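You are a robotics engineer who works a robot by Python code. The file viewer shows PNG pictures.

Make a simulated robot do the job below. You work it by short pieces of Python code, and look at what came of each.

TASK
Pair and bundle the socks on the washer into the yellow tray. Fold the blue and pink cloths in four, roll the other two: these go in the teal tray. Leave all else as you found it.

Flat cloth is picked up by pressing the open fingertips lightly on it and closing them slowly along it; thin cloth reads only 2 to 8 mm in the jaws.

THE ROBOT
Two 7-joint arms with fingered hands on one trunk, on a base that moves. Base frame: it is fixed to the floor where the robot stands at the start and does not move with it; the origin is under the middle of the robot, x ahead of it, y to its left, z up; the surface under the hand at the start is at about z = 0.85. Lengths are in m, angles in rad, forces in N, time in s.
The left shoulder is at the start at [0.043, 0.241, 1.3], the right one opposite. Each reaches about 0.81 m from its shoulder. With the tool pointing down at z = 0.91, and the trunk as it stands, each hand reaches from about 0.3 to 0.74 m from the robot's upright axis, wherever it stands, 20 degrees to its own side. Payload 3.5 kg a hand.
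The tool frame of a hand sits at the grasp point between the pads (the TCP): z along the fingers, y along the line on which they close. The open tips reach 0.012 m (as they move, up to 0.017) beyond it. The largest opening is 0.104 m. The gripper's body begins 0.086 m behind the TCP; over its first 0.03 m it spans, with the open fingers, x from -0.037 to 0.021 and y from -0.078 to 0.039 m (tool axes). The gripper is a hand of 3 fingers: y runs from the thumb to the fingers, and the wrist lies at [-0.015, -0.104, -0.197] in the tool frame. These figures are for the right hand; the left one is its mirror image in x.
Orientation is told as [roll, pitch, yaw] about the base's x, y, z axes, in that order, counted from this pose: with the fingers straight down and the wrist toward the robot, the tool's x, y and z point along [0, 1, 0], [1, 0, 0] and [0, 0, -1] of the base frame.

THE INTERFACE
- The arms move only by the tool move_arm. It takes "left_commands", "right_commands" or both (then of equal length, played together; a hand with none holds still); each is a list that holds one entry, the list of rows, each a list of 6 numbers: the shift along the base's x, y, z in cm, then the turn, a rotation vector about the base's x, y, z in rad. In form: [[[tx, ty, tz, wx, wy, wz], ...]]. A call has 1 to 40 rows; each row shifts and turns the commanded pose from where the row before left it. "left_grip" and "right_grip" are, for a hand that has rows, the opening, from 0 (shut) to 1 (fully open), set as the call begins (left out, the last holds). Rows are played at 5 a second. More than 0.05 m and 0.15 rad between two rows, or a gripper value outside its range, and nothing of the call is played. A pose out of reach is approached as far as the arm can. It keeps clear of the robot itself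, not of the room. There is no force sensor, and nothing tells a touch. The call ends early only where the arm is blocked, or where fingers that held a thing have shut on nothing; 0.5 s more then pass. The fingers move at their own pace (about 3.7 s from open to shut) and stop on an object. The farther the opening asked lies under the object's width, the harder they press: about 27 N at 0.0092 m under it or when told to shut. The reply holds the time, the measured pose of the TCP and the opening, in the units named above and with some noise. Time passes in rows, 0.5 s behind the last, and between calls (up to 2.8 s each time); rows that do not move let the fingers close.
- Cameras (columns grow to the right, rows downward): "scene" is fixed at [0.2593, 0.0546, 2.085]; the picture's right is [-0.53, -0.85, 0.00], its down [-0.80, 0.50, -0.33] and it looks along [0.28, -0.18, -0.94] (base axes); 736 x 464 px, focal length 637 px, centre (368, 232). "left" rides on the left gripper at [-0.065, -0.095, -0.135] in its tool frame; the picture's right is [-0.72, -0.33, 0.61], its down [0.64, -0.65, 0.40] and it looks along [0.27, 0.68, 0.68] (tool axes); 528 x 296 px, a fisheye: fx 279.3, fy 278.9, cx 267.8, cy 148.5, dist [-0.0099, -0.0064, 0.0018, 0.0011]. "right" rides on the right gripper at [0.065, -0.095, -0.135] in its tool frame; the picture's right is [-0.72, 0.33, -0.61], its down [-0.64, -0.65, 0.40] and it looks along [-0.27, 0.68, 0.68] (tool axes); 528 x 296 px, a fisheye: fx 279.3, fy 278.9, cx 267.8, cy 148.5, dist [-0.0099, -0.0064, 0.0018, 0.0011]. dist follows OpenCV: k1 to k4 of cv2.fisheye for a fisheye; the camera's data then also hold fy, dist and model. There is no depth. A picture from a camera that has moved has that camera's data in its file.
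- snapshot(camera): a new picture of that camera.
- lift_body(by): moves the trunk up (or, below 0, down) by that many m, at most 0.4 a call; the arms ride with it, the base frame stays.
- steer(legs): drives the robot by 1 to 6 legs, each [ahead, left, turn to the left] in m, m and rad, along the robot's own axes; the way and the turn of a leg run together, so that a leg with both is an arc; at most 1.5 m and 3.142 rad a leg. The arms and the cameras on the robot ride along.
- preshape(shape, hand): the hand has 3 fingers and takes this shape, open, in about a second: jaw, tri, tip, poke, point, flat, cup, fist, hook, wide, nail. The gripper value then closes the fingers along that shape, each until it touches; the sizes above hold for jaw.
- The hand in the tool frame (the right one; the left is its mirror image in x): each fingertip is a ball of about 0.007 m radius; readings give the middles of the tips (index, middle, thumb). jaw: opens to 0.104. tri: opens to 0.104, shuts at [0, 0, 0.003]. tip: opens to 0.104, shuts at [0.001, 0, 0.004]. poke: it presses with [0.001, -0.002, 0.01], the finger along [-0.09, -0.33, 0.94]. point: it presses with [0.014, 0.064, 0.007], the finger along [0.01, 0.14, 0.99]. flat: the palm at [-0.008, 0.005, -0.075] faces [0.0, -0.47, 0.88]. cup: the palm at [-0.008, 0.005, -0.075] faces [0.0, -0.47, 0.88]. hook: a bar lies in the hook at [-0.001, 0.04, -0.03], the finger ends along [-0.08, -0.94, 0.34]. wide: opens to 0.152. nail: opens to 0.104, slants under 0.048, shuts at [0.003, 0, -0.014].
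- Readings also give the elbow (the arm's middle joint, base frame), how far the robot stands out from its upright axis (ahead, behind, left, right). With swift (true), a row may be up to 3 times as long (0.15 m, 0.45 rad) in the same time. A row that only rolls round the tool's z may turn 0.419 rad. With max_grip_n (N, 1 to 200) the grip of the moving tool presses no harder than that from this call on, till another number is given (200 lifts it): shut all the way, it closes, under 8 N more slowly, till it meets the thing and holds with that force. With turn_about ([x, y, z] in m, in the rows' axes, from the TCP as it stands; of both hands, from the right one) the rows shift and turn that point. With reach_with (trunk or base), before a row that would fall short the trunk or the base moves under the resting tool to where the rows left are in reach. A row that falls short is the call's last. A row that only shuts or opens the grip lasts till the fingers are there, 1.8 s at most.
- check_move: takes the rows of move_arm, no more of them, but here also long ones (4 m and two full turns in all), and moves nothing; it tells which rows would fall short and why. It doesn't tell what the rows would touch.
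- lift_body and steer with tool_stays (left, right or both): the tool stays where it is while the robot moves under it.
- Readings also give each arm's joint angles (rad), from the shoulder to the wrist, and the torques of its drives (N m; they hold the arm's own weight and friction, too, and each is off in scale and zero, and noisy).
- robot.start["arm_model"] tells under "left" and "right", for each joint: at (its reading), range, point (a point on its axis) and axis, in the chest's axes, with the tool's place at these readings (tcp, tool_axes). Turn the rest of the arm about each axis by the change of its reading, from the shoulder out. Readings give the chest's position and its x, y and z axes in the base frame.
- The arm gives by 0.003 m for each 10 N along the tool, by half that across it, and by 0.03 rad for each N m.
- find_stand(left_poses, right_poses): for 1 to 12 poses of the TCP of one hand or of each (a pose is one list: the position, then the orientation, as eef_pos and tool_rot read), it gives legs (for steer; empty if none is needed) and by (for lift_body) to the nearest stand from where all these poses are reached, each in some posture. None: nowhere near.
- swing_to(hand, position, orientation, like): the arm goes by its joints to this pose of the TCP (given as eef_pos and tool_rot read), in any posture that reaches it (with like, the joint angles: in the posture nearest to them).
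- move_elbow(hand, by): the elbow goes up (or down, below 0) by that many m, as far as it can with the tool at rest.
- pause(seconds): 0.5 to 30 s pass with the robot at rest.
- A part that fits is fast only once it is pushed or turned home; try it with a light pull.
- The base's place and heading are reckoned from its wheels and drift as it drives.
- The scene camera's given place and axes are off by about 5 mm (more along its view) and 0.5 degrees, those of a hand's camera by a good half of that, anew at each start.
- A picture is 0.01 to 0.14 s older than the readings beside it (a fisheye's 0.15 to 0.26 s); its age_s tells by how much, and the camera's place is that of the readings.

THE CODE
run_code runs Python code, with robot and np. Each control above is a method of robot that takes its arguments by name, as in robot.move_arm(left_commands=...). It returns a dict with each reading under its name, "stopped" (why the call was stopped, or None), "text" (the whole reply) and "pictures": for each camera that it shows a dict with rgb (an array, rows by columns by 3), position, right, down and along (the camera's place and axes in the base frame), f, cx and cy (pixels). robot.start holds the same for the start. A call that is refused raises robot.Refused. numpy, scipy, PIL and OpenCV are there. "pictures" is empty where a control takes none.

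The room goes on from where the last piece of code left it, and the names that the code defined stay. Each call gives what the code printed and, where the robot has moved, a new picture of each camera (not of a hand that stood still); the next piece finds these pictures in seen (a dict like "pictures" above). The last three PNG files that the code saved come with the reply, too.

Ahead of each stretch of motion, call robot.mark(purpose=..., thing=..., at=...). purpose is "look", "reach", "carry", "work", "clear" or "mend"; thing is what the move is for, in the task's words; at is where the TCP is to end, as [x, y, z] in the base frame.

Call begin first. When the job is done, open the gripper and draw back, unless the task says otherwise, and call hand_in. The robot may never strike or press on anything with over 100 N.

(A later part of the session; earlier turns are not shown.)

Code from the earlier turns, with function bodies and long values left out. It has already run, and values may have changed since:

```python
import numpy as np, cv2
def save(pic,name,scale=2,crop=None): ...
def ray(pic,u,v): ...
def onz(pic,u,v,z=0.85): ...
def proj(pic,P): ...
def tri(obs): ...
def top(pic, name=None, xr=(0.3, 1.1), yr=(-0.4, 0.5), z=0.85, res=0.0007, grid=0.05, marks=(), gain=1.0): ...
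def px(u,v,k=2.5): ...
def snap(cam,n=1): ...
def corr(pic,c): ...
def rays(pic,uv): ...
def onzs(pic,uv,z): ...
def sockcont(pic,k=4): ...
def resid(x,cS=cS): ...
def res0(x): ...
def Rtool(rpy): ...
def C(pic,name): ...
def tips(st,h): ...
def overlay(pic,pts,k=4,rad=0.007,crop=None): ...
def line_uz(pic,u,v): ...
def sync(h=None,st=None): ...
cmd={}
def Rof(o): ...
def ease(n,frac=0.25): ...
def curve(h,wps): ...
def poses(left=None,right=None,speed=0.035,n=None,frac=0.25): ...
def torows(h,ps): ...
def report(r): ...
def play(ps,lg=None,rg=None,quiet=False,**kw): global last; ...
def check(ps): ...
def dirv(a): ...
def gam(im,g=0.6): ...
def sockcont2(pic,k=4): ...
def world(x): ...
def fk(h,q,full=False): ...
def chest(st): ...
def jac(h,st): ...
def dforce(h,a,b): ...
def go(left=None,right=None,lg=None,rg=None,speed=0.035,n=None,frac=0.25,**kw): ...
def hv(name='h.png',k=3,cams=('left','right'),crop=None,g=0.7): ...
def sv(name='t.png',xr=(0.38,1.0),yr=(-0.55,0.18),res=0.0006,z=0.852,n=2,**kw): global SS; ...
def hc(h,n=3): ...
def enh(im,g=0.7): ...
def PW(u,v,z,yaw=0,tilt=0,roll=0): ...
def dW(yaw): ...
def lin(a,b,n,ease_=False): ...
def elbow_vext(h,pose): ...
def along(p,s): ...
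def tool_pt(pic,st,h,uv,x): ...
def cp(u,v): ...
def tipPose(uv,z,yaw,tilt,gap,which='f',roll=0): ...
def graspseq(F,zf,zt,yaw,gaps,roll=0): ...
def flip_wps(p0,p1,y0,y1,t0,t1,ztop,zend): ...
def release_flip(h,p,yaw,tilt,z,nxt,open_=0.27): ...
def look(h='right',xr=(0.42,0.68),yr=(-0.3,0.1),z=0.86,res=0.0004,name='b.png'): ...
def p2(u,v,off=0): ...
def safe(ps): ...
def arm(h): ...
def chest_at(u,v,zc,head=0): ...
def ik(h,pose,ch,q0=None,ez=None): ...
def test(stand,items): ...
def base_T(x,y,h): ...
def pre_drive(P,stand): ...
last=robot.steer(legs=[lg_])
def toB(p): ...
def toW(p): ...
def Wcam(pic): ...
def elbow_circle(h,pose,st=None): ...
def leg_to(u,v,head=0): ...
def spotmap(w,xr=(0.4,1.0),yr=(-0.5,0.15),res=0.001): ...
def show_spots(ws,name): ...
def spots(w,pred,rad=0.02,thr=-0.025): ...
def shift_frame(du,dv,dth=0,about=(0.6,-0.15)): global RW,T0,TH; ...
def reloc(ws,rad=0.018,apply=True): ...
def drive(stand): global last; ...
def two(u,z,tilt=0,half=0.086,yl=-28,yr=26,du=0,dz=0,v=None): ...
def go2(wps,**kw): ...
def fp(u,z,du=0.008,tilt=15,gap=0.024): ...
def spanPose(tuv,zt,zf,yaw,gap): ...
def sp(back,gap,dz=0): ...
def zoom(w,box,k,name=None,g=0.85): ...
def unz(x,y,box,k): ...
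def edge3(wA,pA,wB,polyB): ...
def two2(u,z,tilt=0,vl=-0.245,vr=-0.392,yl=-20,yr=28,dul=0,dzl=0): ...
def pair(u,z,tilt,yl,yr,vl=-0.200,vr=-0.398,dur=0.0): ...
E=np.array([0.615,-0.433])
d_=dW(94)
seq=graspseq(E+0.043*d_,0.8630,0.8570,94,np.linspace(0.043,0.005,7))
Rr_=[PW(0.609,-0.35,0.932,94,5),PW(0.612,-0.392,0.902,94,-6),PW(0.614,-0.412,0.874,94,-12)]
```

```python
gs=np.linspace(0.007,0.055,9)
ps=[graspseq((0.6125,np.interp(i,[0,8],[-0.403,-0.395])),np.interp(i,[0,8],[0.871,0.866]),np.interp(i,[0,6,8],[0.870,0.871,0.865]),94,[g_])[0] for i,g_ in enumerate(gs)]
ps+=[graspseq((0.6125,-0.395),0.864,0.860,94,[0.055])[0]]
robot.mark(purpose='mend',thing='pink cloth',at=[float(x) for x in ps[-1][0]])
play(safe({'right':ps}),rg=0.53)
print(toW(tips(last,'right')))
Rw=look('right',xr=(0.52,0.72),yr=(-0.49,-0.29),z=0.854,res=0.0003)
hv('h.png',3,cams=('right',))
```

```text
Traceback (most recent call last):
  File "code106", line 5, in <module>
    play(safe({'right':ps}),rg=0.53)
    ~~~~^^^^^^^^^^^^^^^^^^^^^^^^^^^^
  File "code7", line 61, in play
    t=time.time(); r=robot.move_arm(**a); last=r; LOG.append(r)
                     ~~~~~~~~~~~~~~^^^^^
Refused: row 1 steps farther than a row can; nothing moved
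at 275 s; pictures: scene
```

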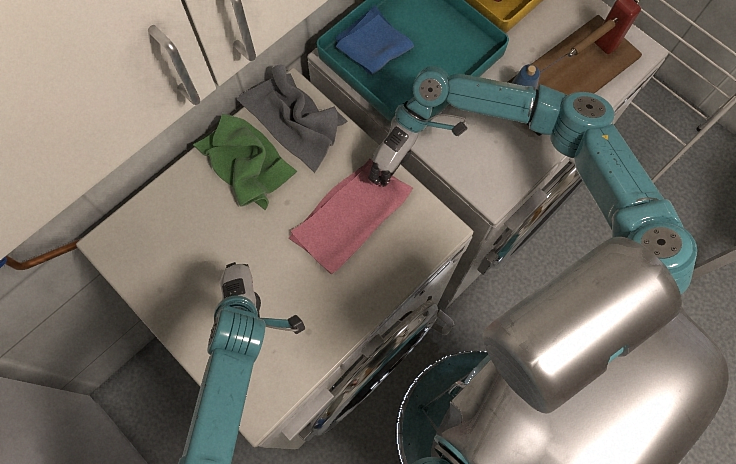

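```python
ps=[tipPose((0.6125,np.interp(i,[0,8],[-0.403,-0.395])),np.interp(i,[0,8],[0.871,0.866]),94,np.interp(i,[0,2,6,8],[-6,2,3,-1]),g_) for i,g_ in enumerate(gs)]
ps+=[graspseq((0.6125,-0.395),0.864,0.860,94,[0.055])[0]]
play(safe({'right':ps}),rg=0.53)
print(toW(tips(last,'right')))
Rw=look('right',xr=(0.52,0.72),yr=(-0.49,-0.29),z=0.854,res=0.0003)
hv('h.png',3,cams=('right',))
```

```text
t 277.1 stopped None
  l [0.5831 0.0892 0.9756] W [ 0.5903 -0.0489] err mm [0.  1.2 0.6] rot [-0.002  0.     0.004] gap 0.0431 tipz [0.9718 0.9714 0.9726] tq [10.61, -1.7, 6.84, -1.27, -0.26, 0.43, 0.05]
  r [ 0.6923 -0.2763  0.8666] W [ 0.6138 -0.4296] err mm [-1.1 -0.3  1.1] rot [ 0.001 -0.002 -0.001] gap 0.0552 tipz [0.8645 0.8646 0.861 ] tq [12.48, 1.96, 5.54, 0.75, 0.58, -0.14, -0.03]
  rows 10 wall 7 s
[[ 0.6047 -0.3944  0.8645]
 [ 0.6221 -0.3935  0.8646]
 [ 0.6168 -0.4655  0.861 ]]
at 277 s; pictures: scene, right, b.png, h.png
```

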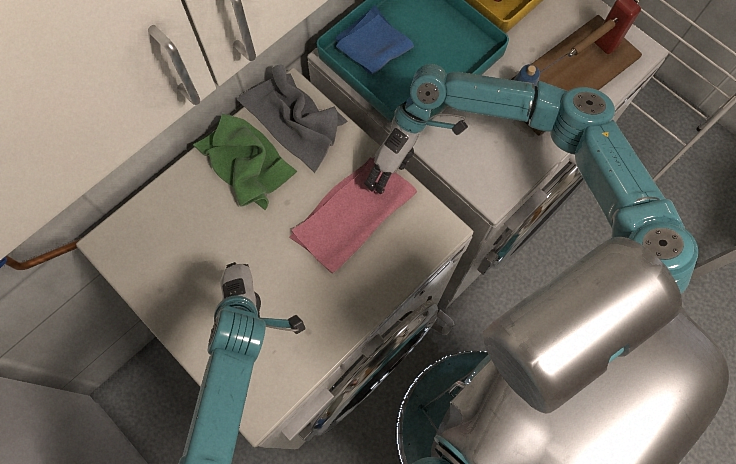

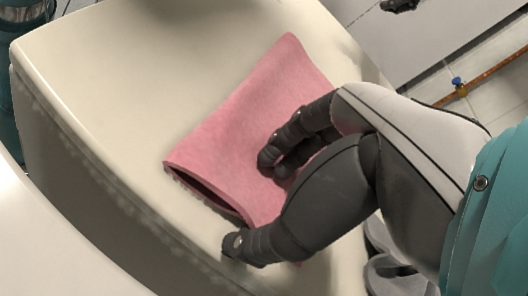

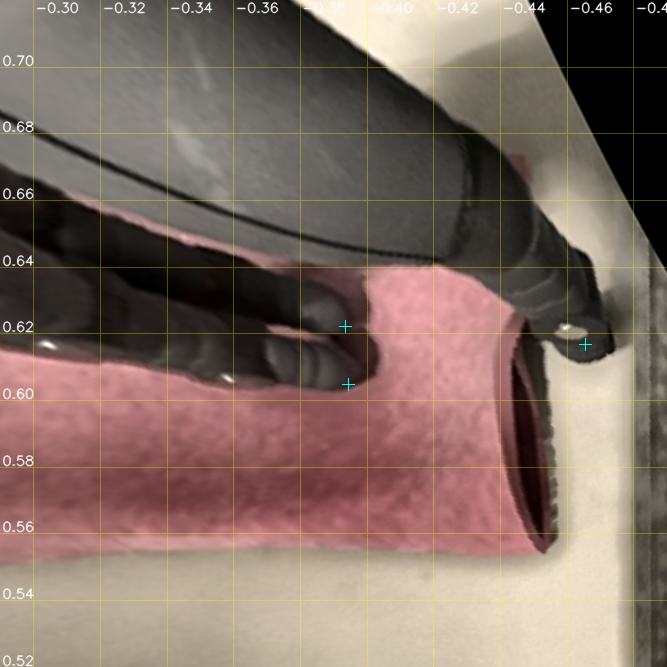

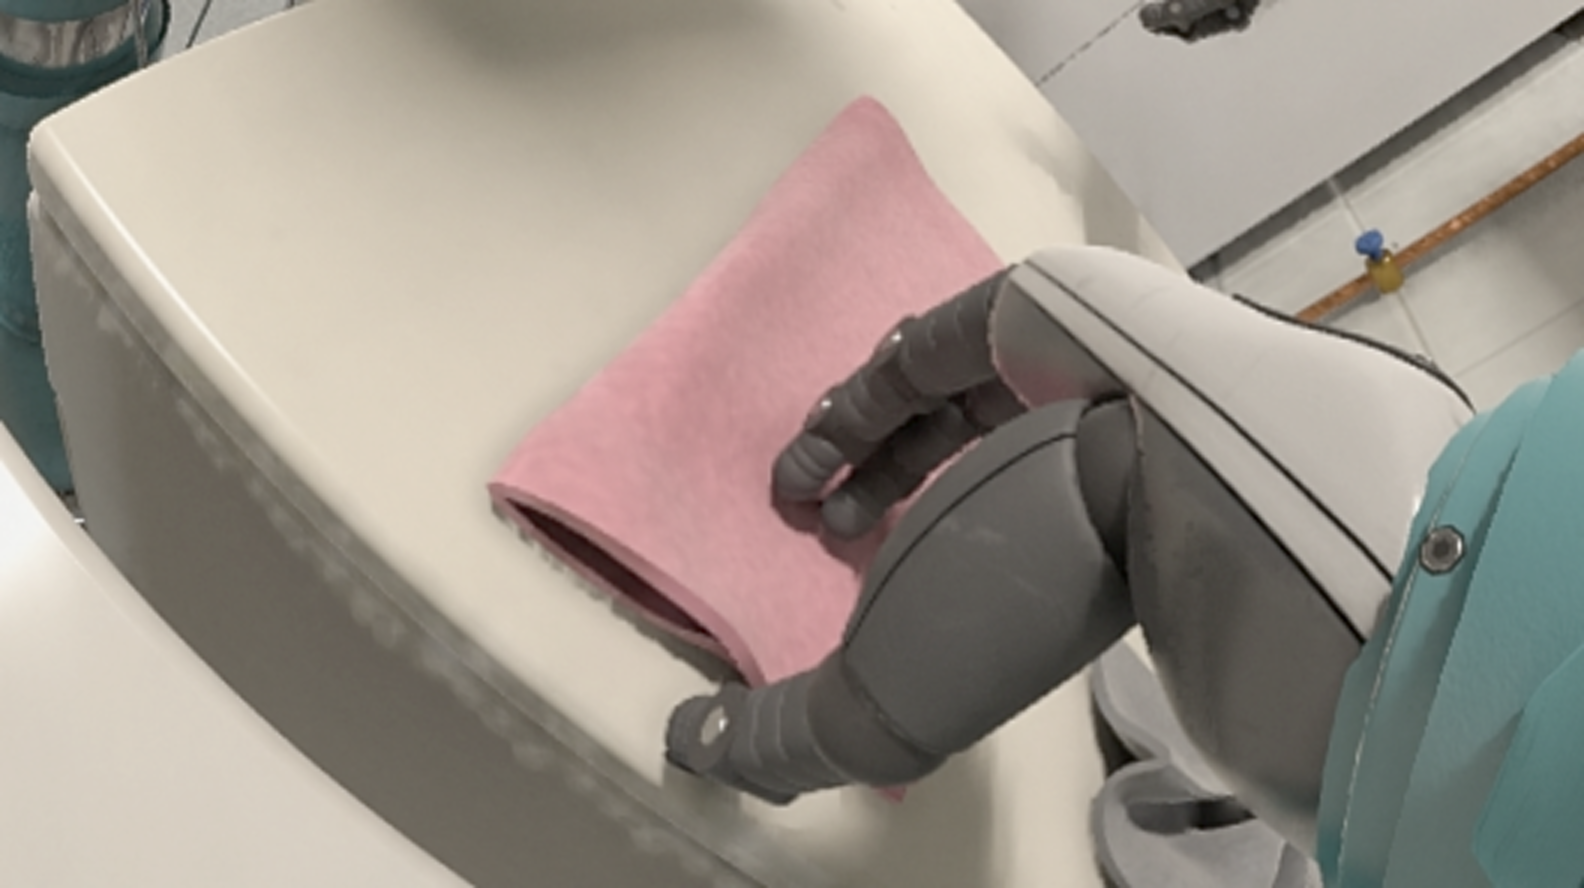

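```python
gs=np.linspace(0.055,0.005,10)[1:]
vs=[-0.399,-0.402,-0.402]+[-0.402]*6; zfs=[0.8665,0.8645,0.8625]+[0.8622]*6; zts=[0.858,0.857]+[0.8568]*7
seq=[graspseq((0.6135,v_),zf,zt,94,[g_])[0] for g_,v_,zf,zt in zip(gs,vs,zfs,zts)]
robot.mark(purpose='mend',thing='pink cloth',at=[float(x) for x in seq[-1][0]])
play(safe({'right':seq+[seq[-1]]*2}),rg=0,max_grip_n=16)
print(last['right_fingertips'])
hv('h.png',3,cams=('right',))
```

```text
t 279.7 stopped None
  l [0.5827 0.0895 0.9757] W [ 0.59   -0.0485] err mm [-0.4  1.5  0.7] rot [-0.002  0.     0.004] gap 0.0431 tipz [0.9719 0.9715 0.9727] tq [10.55, -1.61, 6.88, -1.08, -0.24, 0.45, 0.04]
  r [ 0.6881 -0.2592  0.8677] W [ 0.6135 -0.412 ] err mm [-0.7 -0.1  4.8] rot [ 0.001  0.002 -0.005] gap 0.0013 tipz [0.8647 0.8643 0.8593] tq [9.52, 2.56, 3.02, 0.5, -0.23, -0.36, -0.02]
  rows 11 wall 14 s
[[0.0065, 0.0038, 0.0043], [-0.0108, 0.0043, 0.0048], [0.001, -0.0177, 0.0035]]
at 280 s; pictures: scene, right, h.png
```

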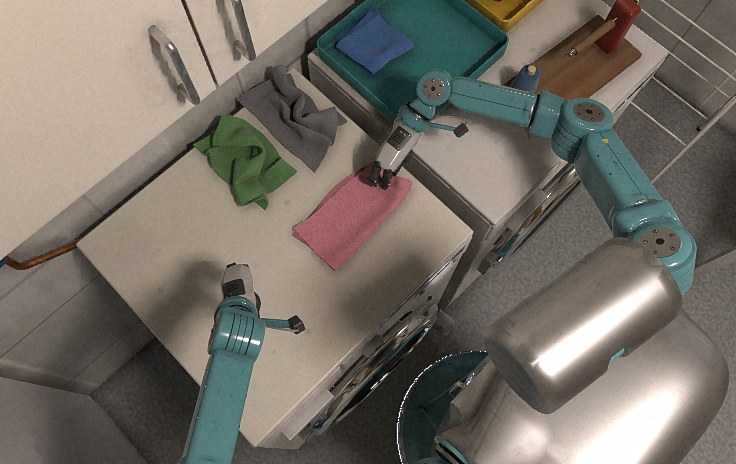

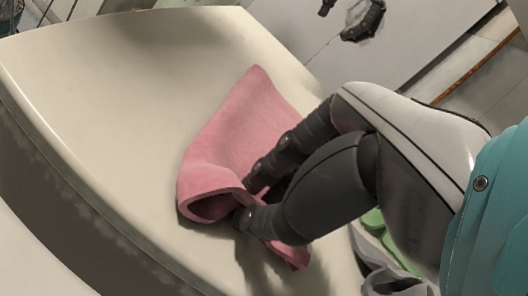

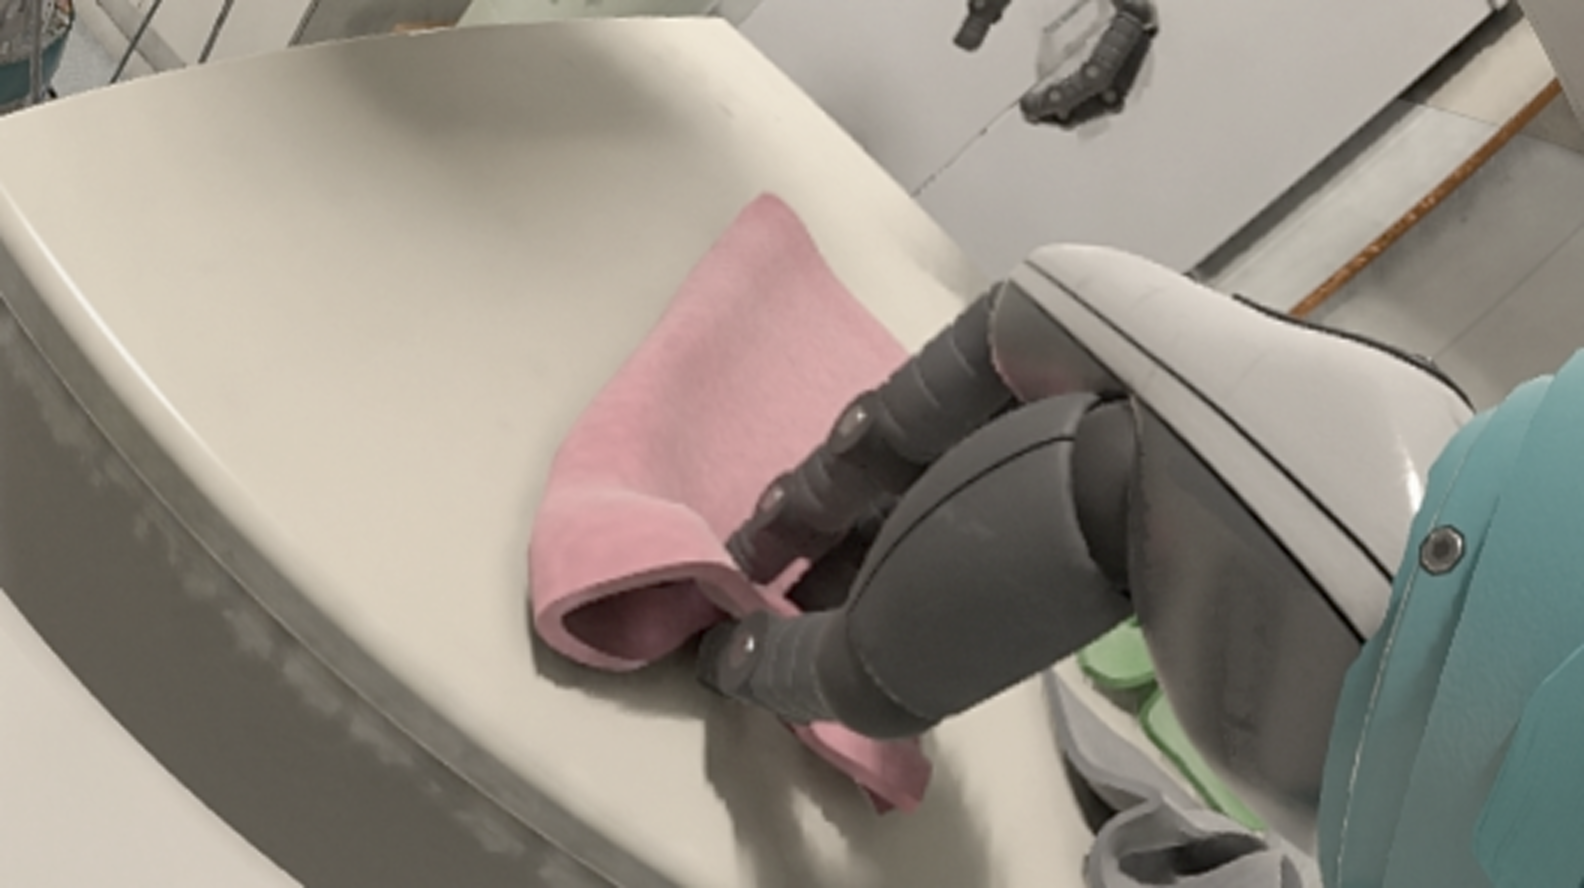

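```python
Rr_=[PW(0.613,-0.404,0.893,94,-8),PW(0.611,-0.375,0.922,94,0)]
robot.mark(purpose='work',thing='pink cloth',at=[float(x) for x in Rr_[-1][0]])
go(None,Rr_,speed=0.02)
print(last['right_fingertips'])
sv('t.png',xr=(0.45,0.77),yr=(-0.48,-0.12),res=0.0004,z=0.857,grid=0.02)
hv('h.png',3,cams=('right',))
```

```text
t 281.4 stopped None
  l [0.5832 0.0891 0.9757] W [ 0.5904 -0.049 ] err mm [0.1 1.1 0.7] rot [-0.002  0.     0.004] gap 0.0431 tipz [0.9719 0.9715 0.9727] tq [10.5, -1.39, 6.91, -1.17, -0.23, 0.46, 0.03]
  r [ 0.6761 -0.2236  0.9231] W [ 0.6099 -0.3746] err mm [-1.1  0.2  1.1] rot [ 0.003 -0.002 -0.   ] gap 0.0 tipz [0.9194 0.9206 0.9201] tq [13.81, 0.99, 6.3, 0.78, 0.57, 0.22, -0.02]
  rows 6 wall 8 s
[[0.0024, 0.0041, 0.0037], [-0.0098, 0.0026, 0.0025], [0.0001, -0.0144, 0.003]]
at 281 s; pictures: scene, right, t.png, h.png
```

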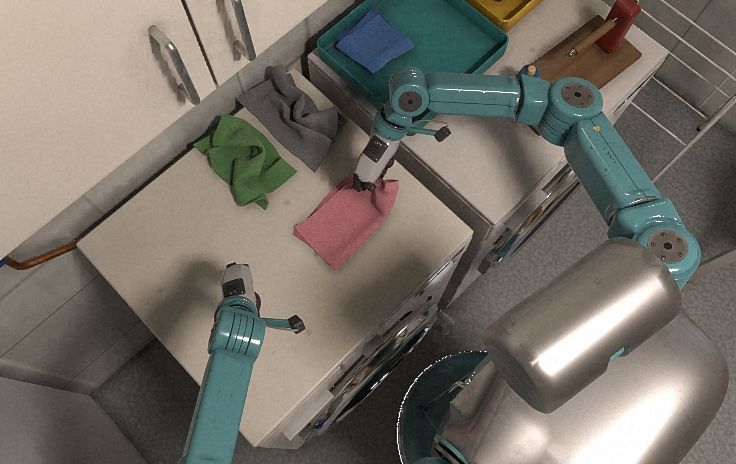

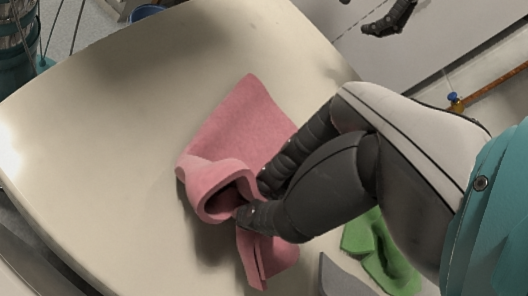

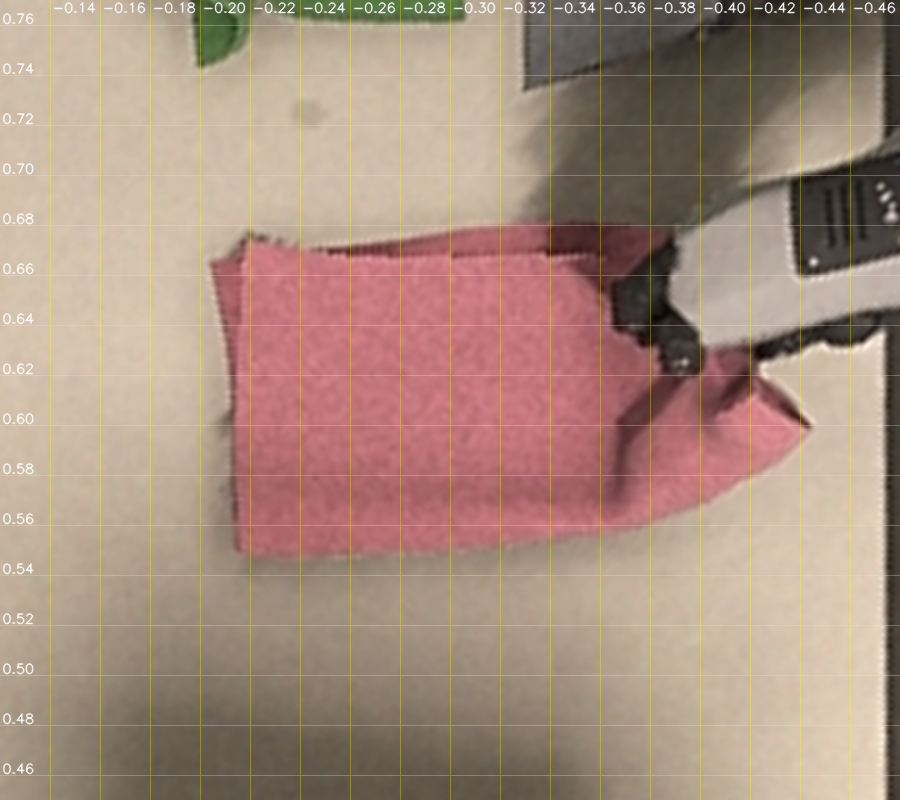

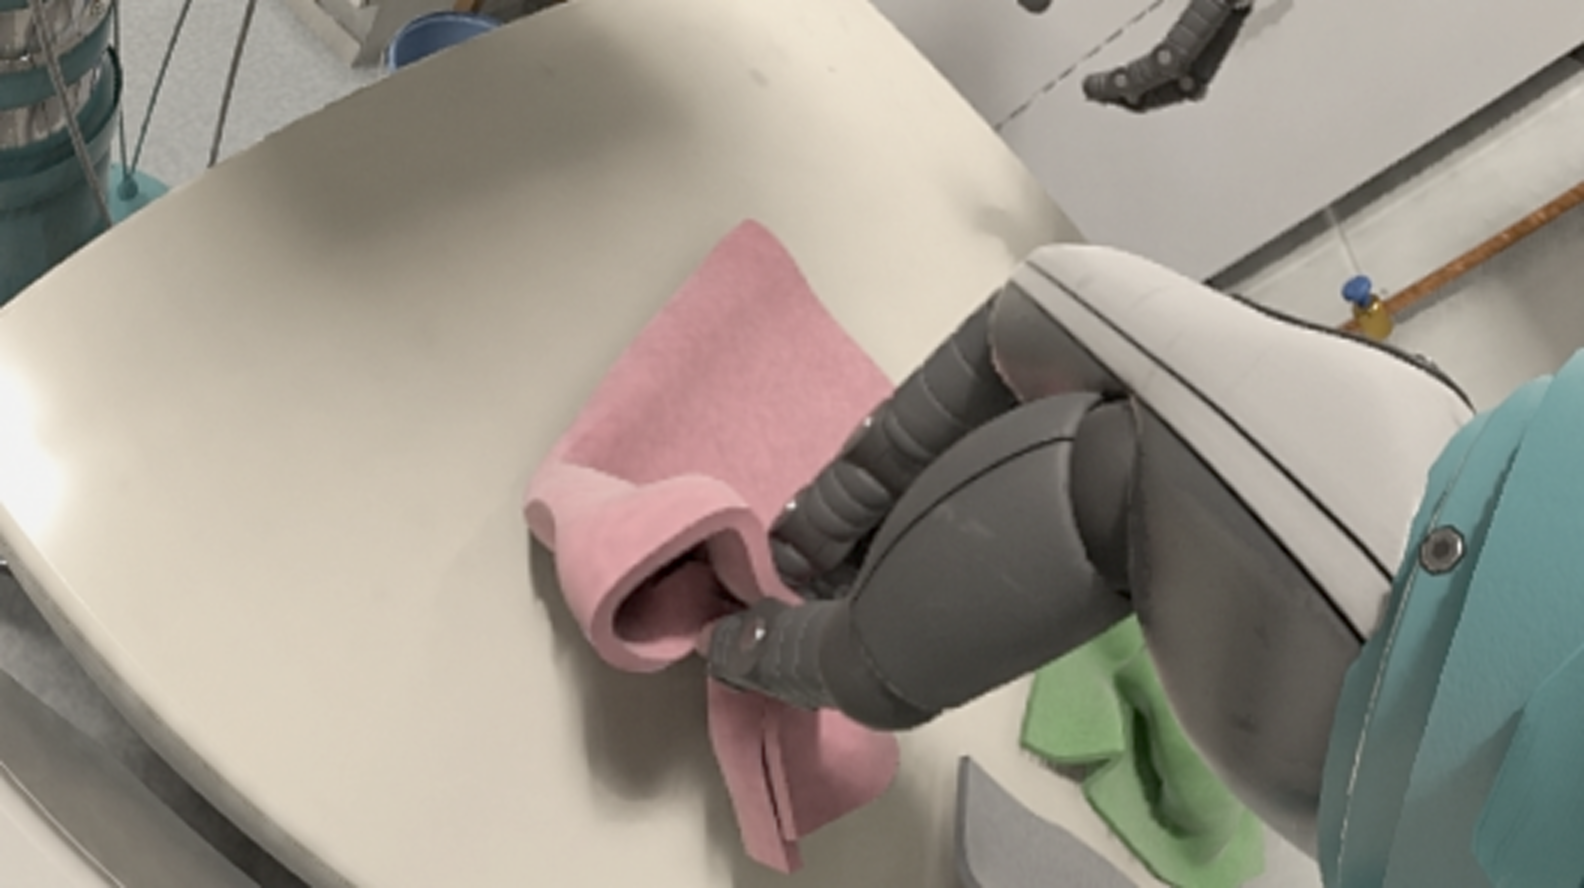

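```python
Rr_=[PW(0.609,-0.328,0.94,93,11),PW(0.607,-0.272,0.927,92,24),PW(0.606,-0.234,0.892,90,35)]
robot.mark(purpose='work',thing='pink cloth',at=[float(x) for x in Rr_[-1][0]])
go(None,Rr_,speed=0.022)
print(last['right_fingertips'])
sv('t.png',xr=(0.45,0.77),yr=(-0.44,-0.12),res=0.0004,z=0.86,grid=0.02)
Lw=hc('left',3); bL=(320,0,528,170); zoom(Lw,bL,5,'b.png')
hv('h.png',3,cams=('right',))
```

```text
t 284.0 stopped None
  l [0.5832 0.0891 0.9756] W [ 0.5904 -0.049 ] err mm [0.1 1.1 0.6] rot [-0.002  0.     0.004] gap 0.0431 tipz [0.9718 0.9714 0.9726] tq [10.27, -1.44, 6.85, -1.19, -0.24, 0.49, 0.02]
  r [ 0.6397 -0.0881  0.8925] W [ 0.6052 -0.2344] err mm [-0.7 -0.5  0.5] rot [-0.    -0.    -0.001] gap 0.0 tipz [0.887  0.8892 0.8985] tq [14.62, -0.95, 3.57, -0.23, 0.08, -0.2, 0.01]
  rows 10 wall 11 s
[[0.0017, 0.0034, 0.0043], [-0.0099, 0.0021, 0.0025], [-0.0005, -0.0156, 0.0036]]
at 284 s; pictures: scene, right, t.png, b.png, h.png
```

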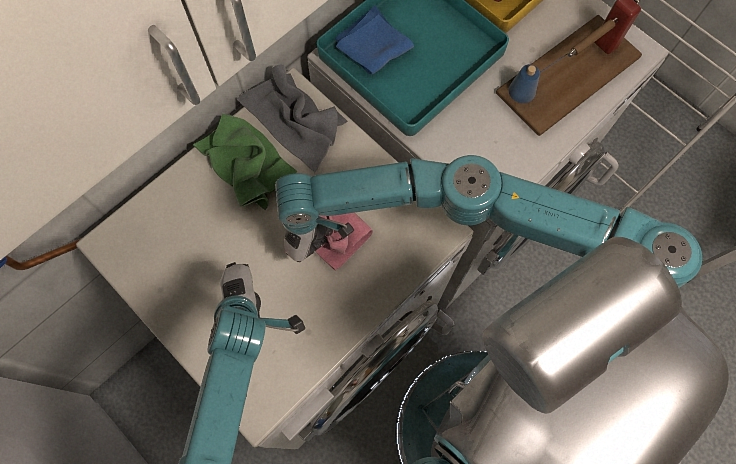

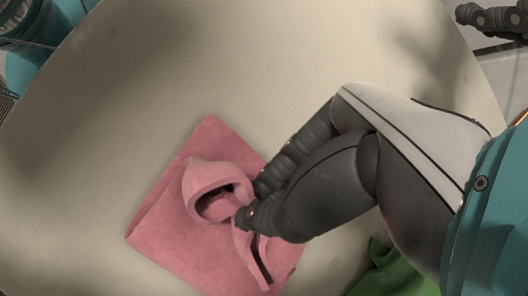

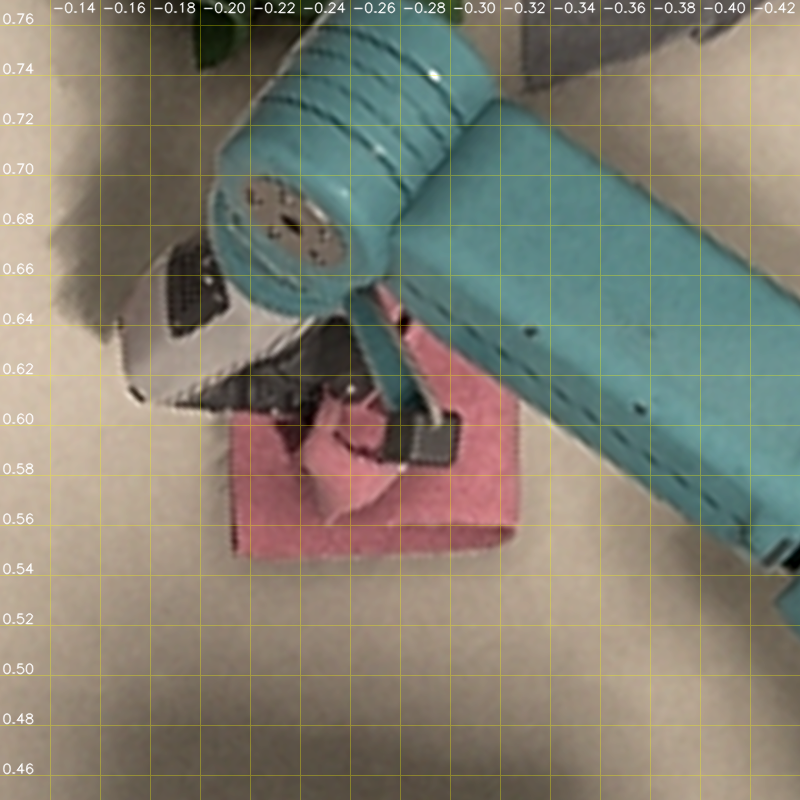

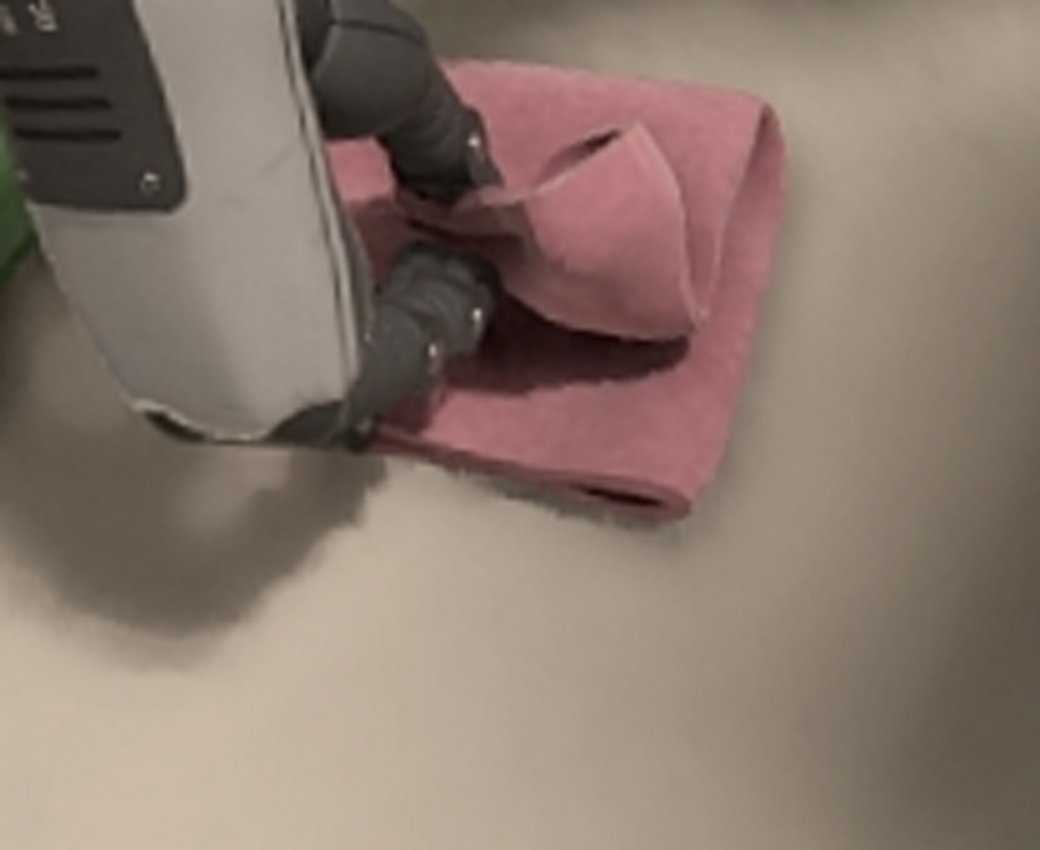

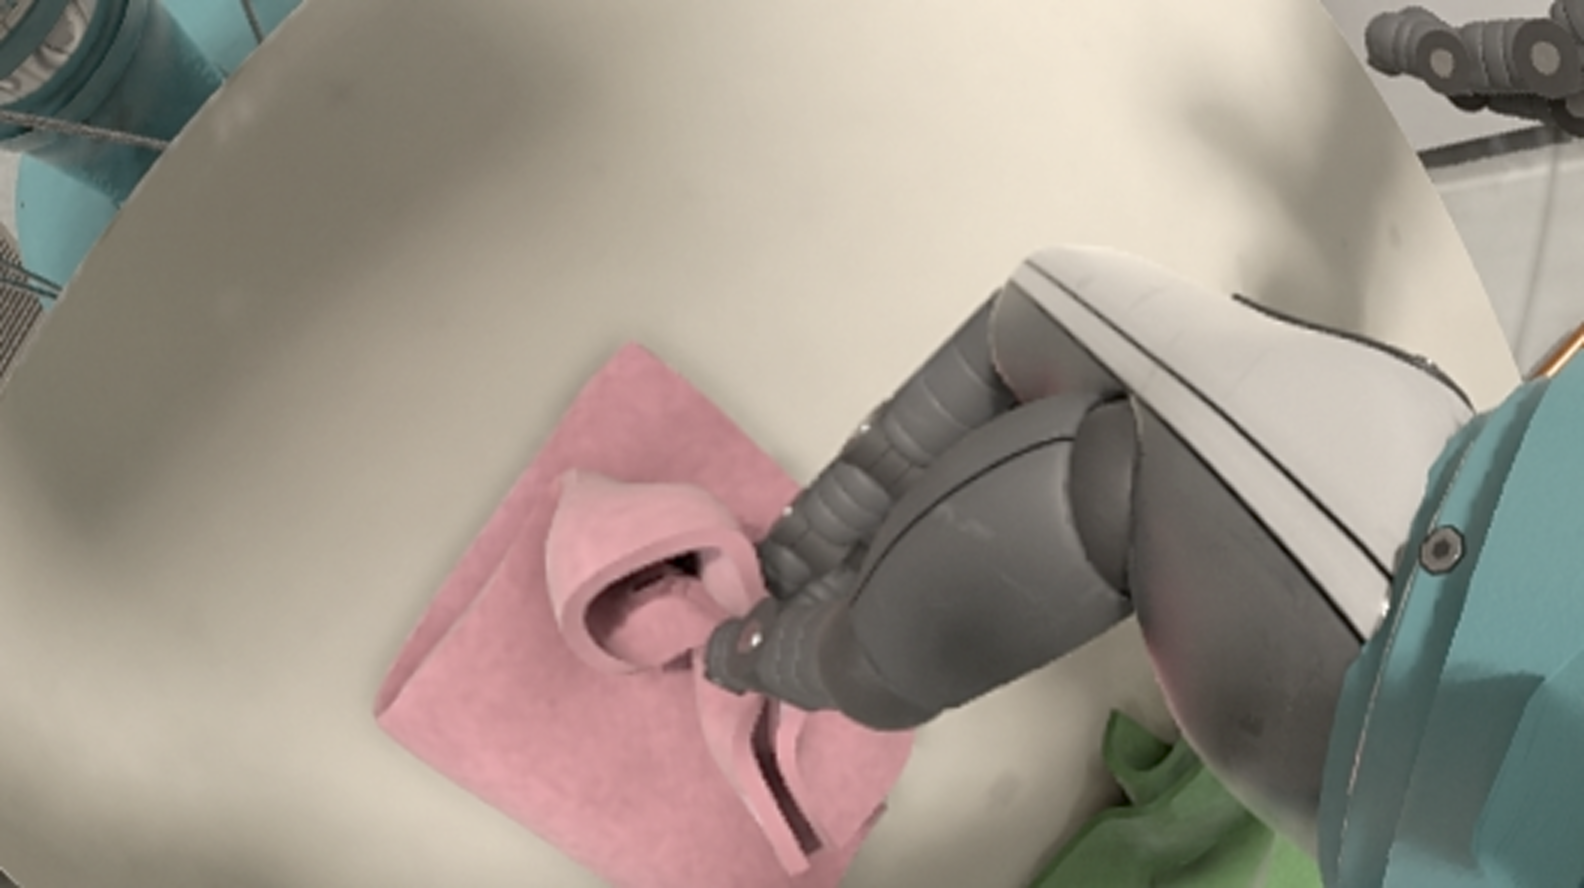

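```python
th0=toW(tips(last,'right'))[2]; print(th0)
seq=[tipPose((0.606,th0[1]+s_),z_,90,t_,g_,'t') for s_,z_,t_,g_ in [(0.003,0.892,33,0.009),(0.005,0.888,27,0.015),(0.008,0.885,20,0.021),(0.014,0.883,14,0.026),(0.021,0.882,9,0.026),(0.028,0.882,6,0.026)]]
print([toW(P_[0]+P_[1]@np.array([0,g_/2+0.007,0.0035])).round(3) for P_,g_ in zip(seq,[.009,.015,.021,.026,.026,.026])])
robot.mark(purpose='clear',thing='pink cloth',at=[float(x) for x in seq[-1][0]])
play(safe({'right':seq}),rg=0.25)
sv('t.png',xr=(0.45,0.77),yr=(-0.44,-0.12),res=0.0004,z=0.86,grid=0.02)
Lw=hc('left',3); zoom(Lw,bL,5,'b.png')
hv('h.png',3,cams=('right',))
```

```text
[ 0.6057 -0.2492  0.8985]
[array([ 0.606, -0.227,  0.879]), array([ 0.606, -0.218,  0.875]), array([ 0.606, -0.208,  0.873]), array([ 0.606, -0.196,  0.873]), array([ 0.606, -0.189,  0.876]), array([ 0.606, -0.181,  0.878])]
t 285.8 stopped None
  l [0.5832 0.0892 0.9756] W [ 0.5904 -0.0489] err mm [0.1 1.2 0.6] rot [-0.002  0.     0.004] gap 0.0431 tipz [0.9718 0.9714 0.9726] tq [10.6, -1.96, 6.93, -1.26, -0.26, 0.42, 0.06]
  r [ 0.6321 -0.0563  0.8852] W [ 0.605  -0.2017] err mm [-0.8 -0.9  1.8] rot [-0.004  0.003 -0.002] gap 0.0251 tipz [0.8809 0.8794 0.8856] tq [14.04, -0.72, 5.38, 0.64, 0.34, 0.23, -0.02]
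  rows 6 wall 7 s
at 286 s; pictures: scene, right, t.png, b.png, h.png
```

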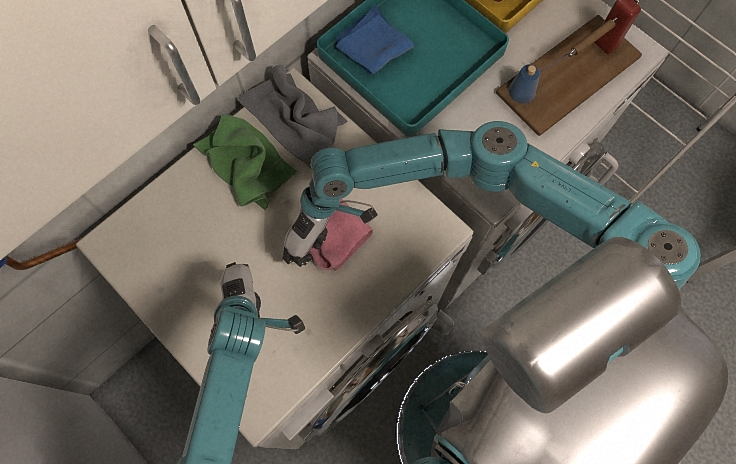

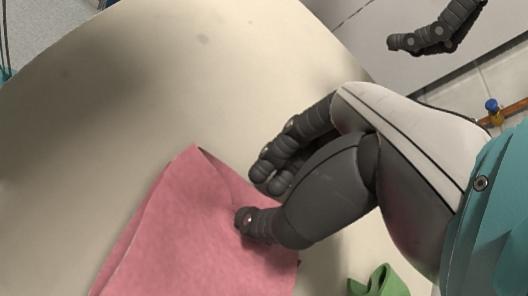

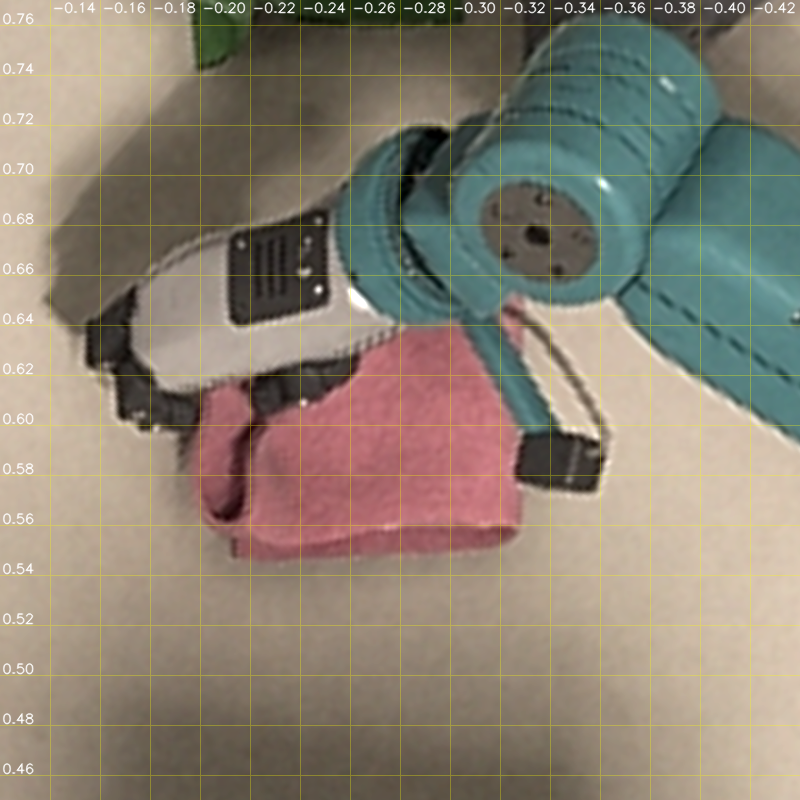

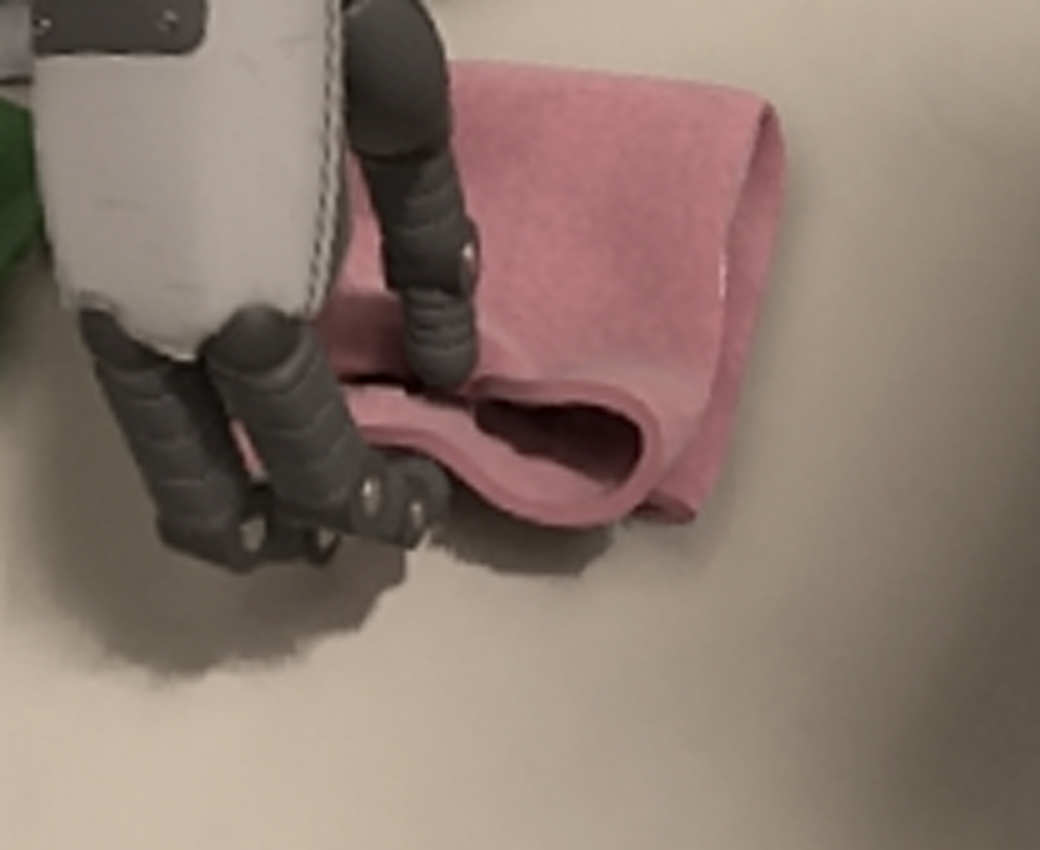

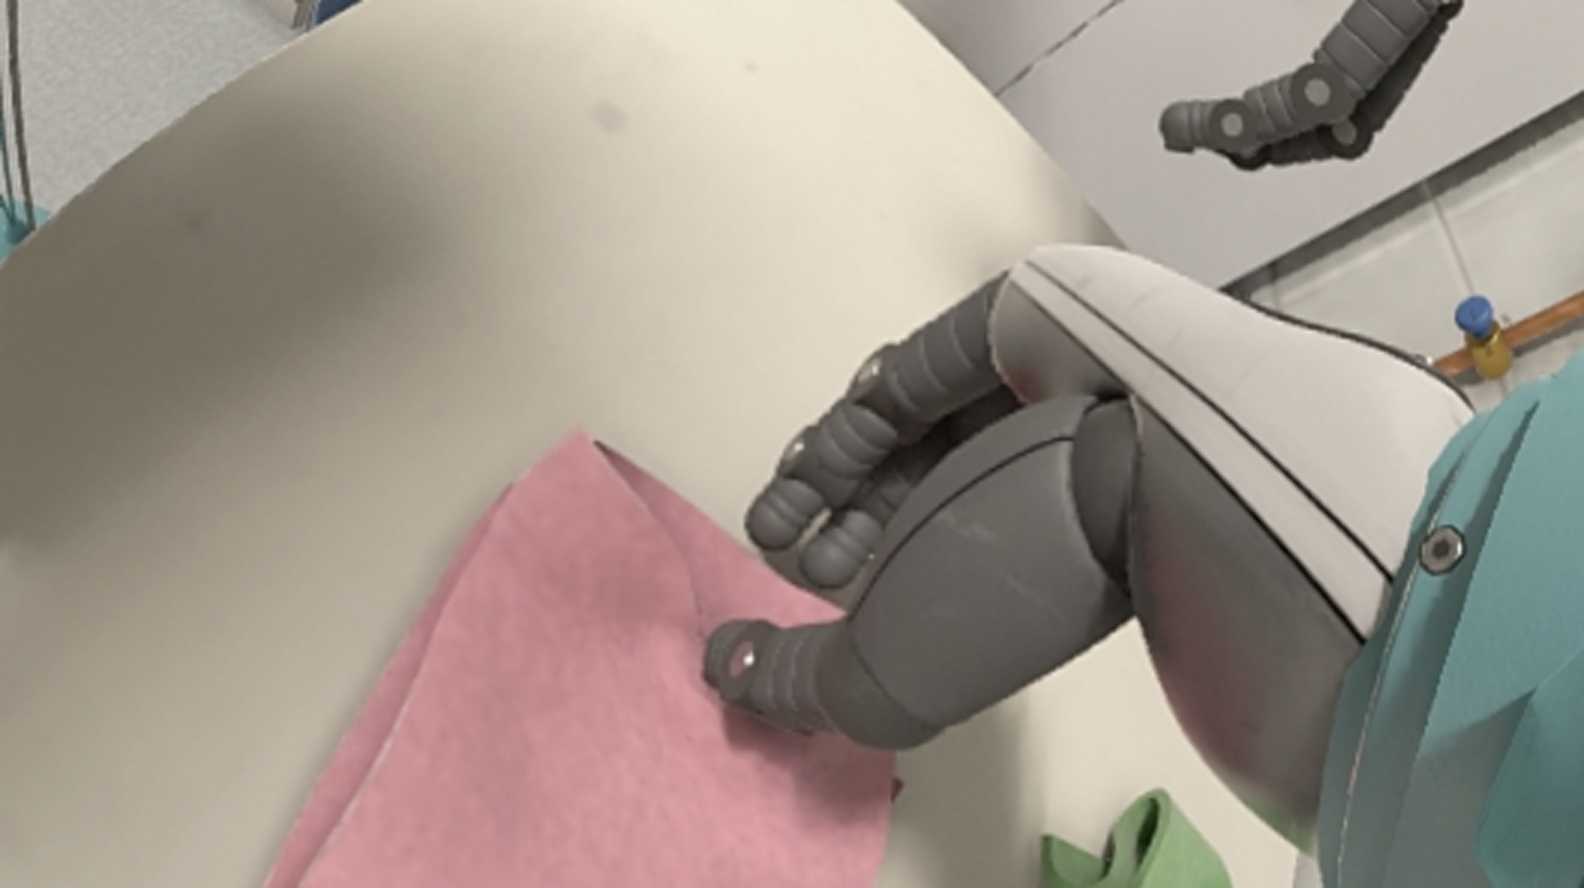

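```python
E=np.array([0.615,-0.328]); d_=dW(90)
seq=graspseq(E+0.041*d_,0.8715,0.8575,90,np.linspace(0.043,0.008,7))
pre=(seq[0][0]+[0,0,0.045],seq[0][1])
robot.mark(purpose='reach',thing='pink cloth',at=[float(x) for x in pre[0]])
go(None,[PW(0.606,-0.20,0.92,90,4),PW(0.61,-0.26,0.935,90,-6),pre],rg=0.415,speed=0.03)
sv('t.png',xr=(0.45,0.77),yr=(-0.44,-0.12),res=0.0004,z=0.863,grid=0.02)
Lw=hc('left',3); zoom(Lw,bL,5,'b.png')
hv('h.png',3,cams=('right',))
```

```text
t 288.0 stopped None
  l [0.5832 0.0893 0.9755] W [ 0.5904 -0.0488] err mm [0.1 1.3 0.5] rot [-0.002  0.     0.004] gap 0.0431 tipz [0.9717 0.9713 0.9725] tq [10.62, -1.99, 6.79, -1.11, -0.24, 0.41, 0.08]
  r [ 0.6671 -0.1654  0.9144] W [ 0.6144 -0.3159] err mm [-0.5 -0.5  1.5] rot [ 0.002  0.003 -0.005] gap 0.0421 tipz [0.9186 0.9174 0.9043] tq [14.33, 0.06, 5.61, 1.05, 0.52, 0.18, 0.08]
  rows 7 wall 4 s
at 288 s; pictures: scene, right, t.png, b.png, h.png
```

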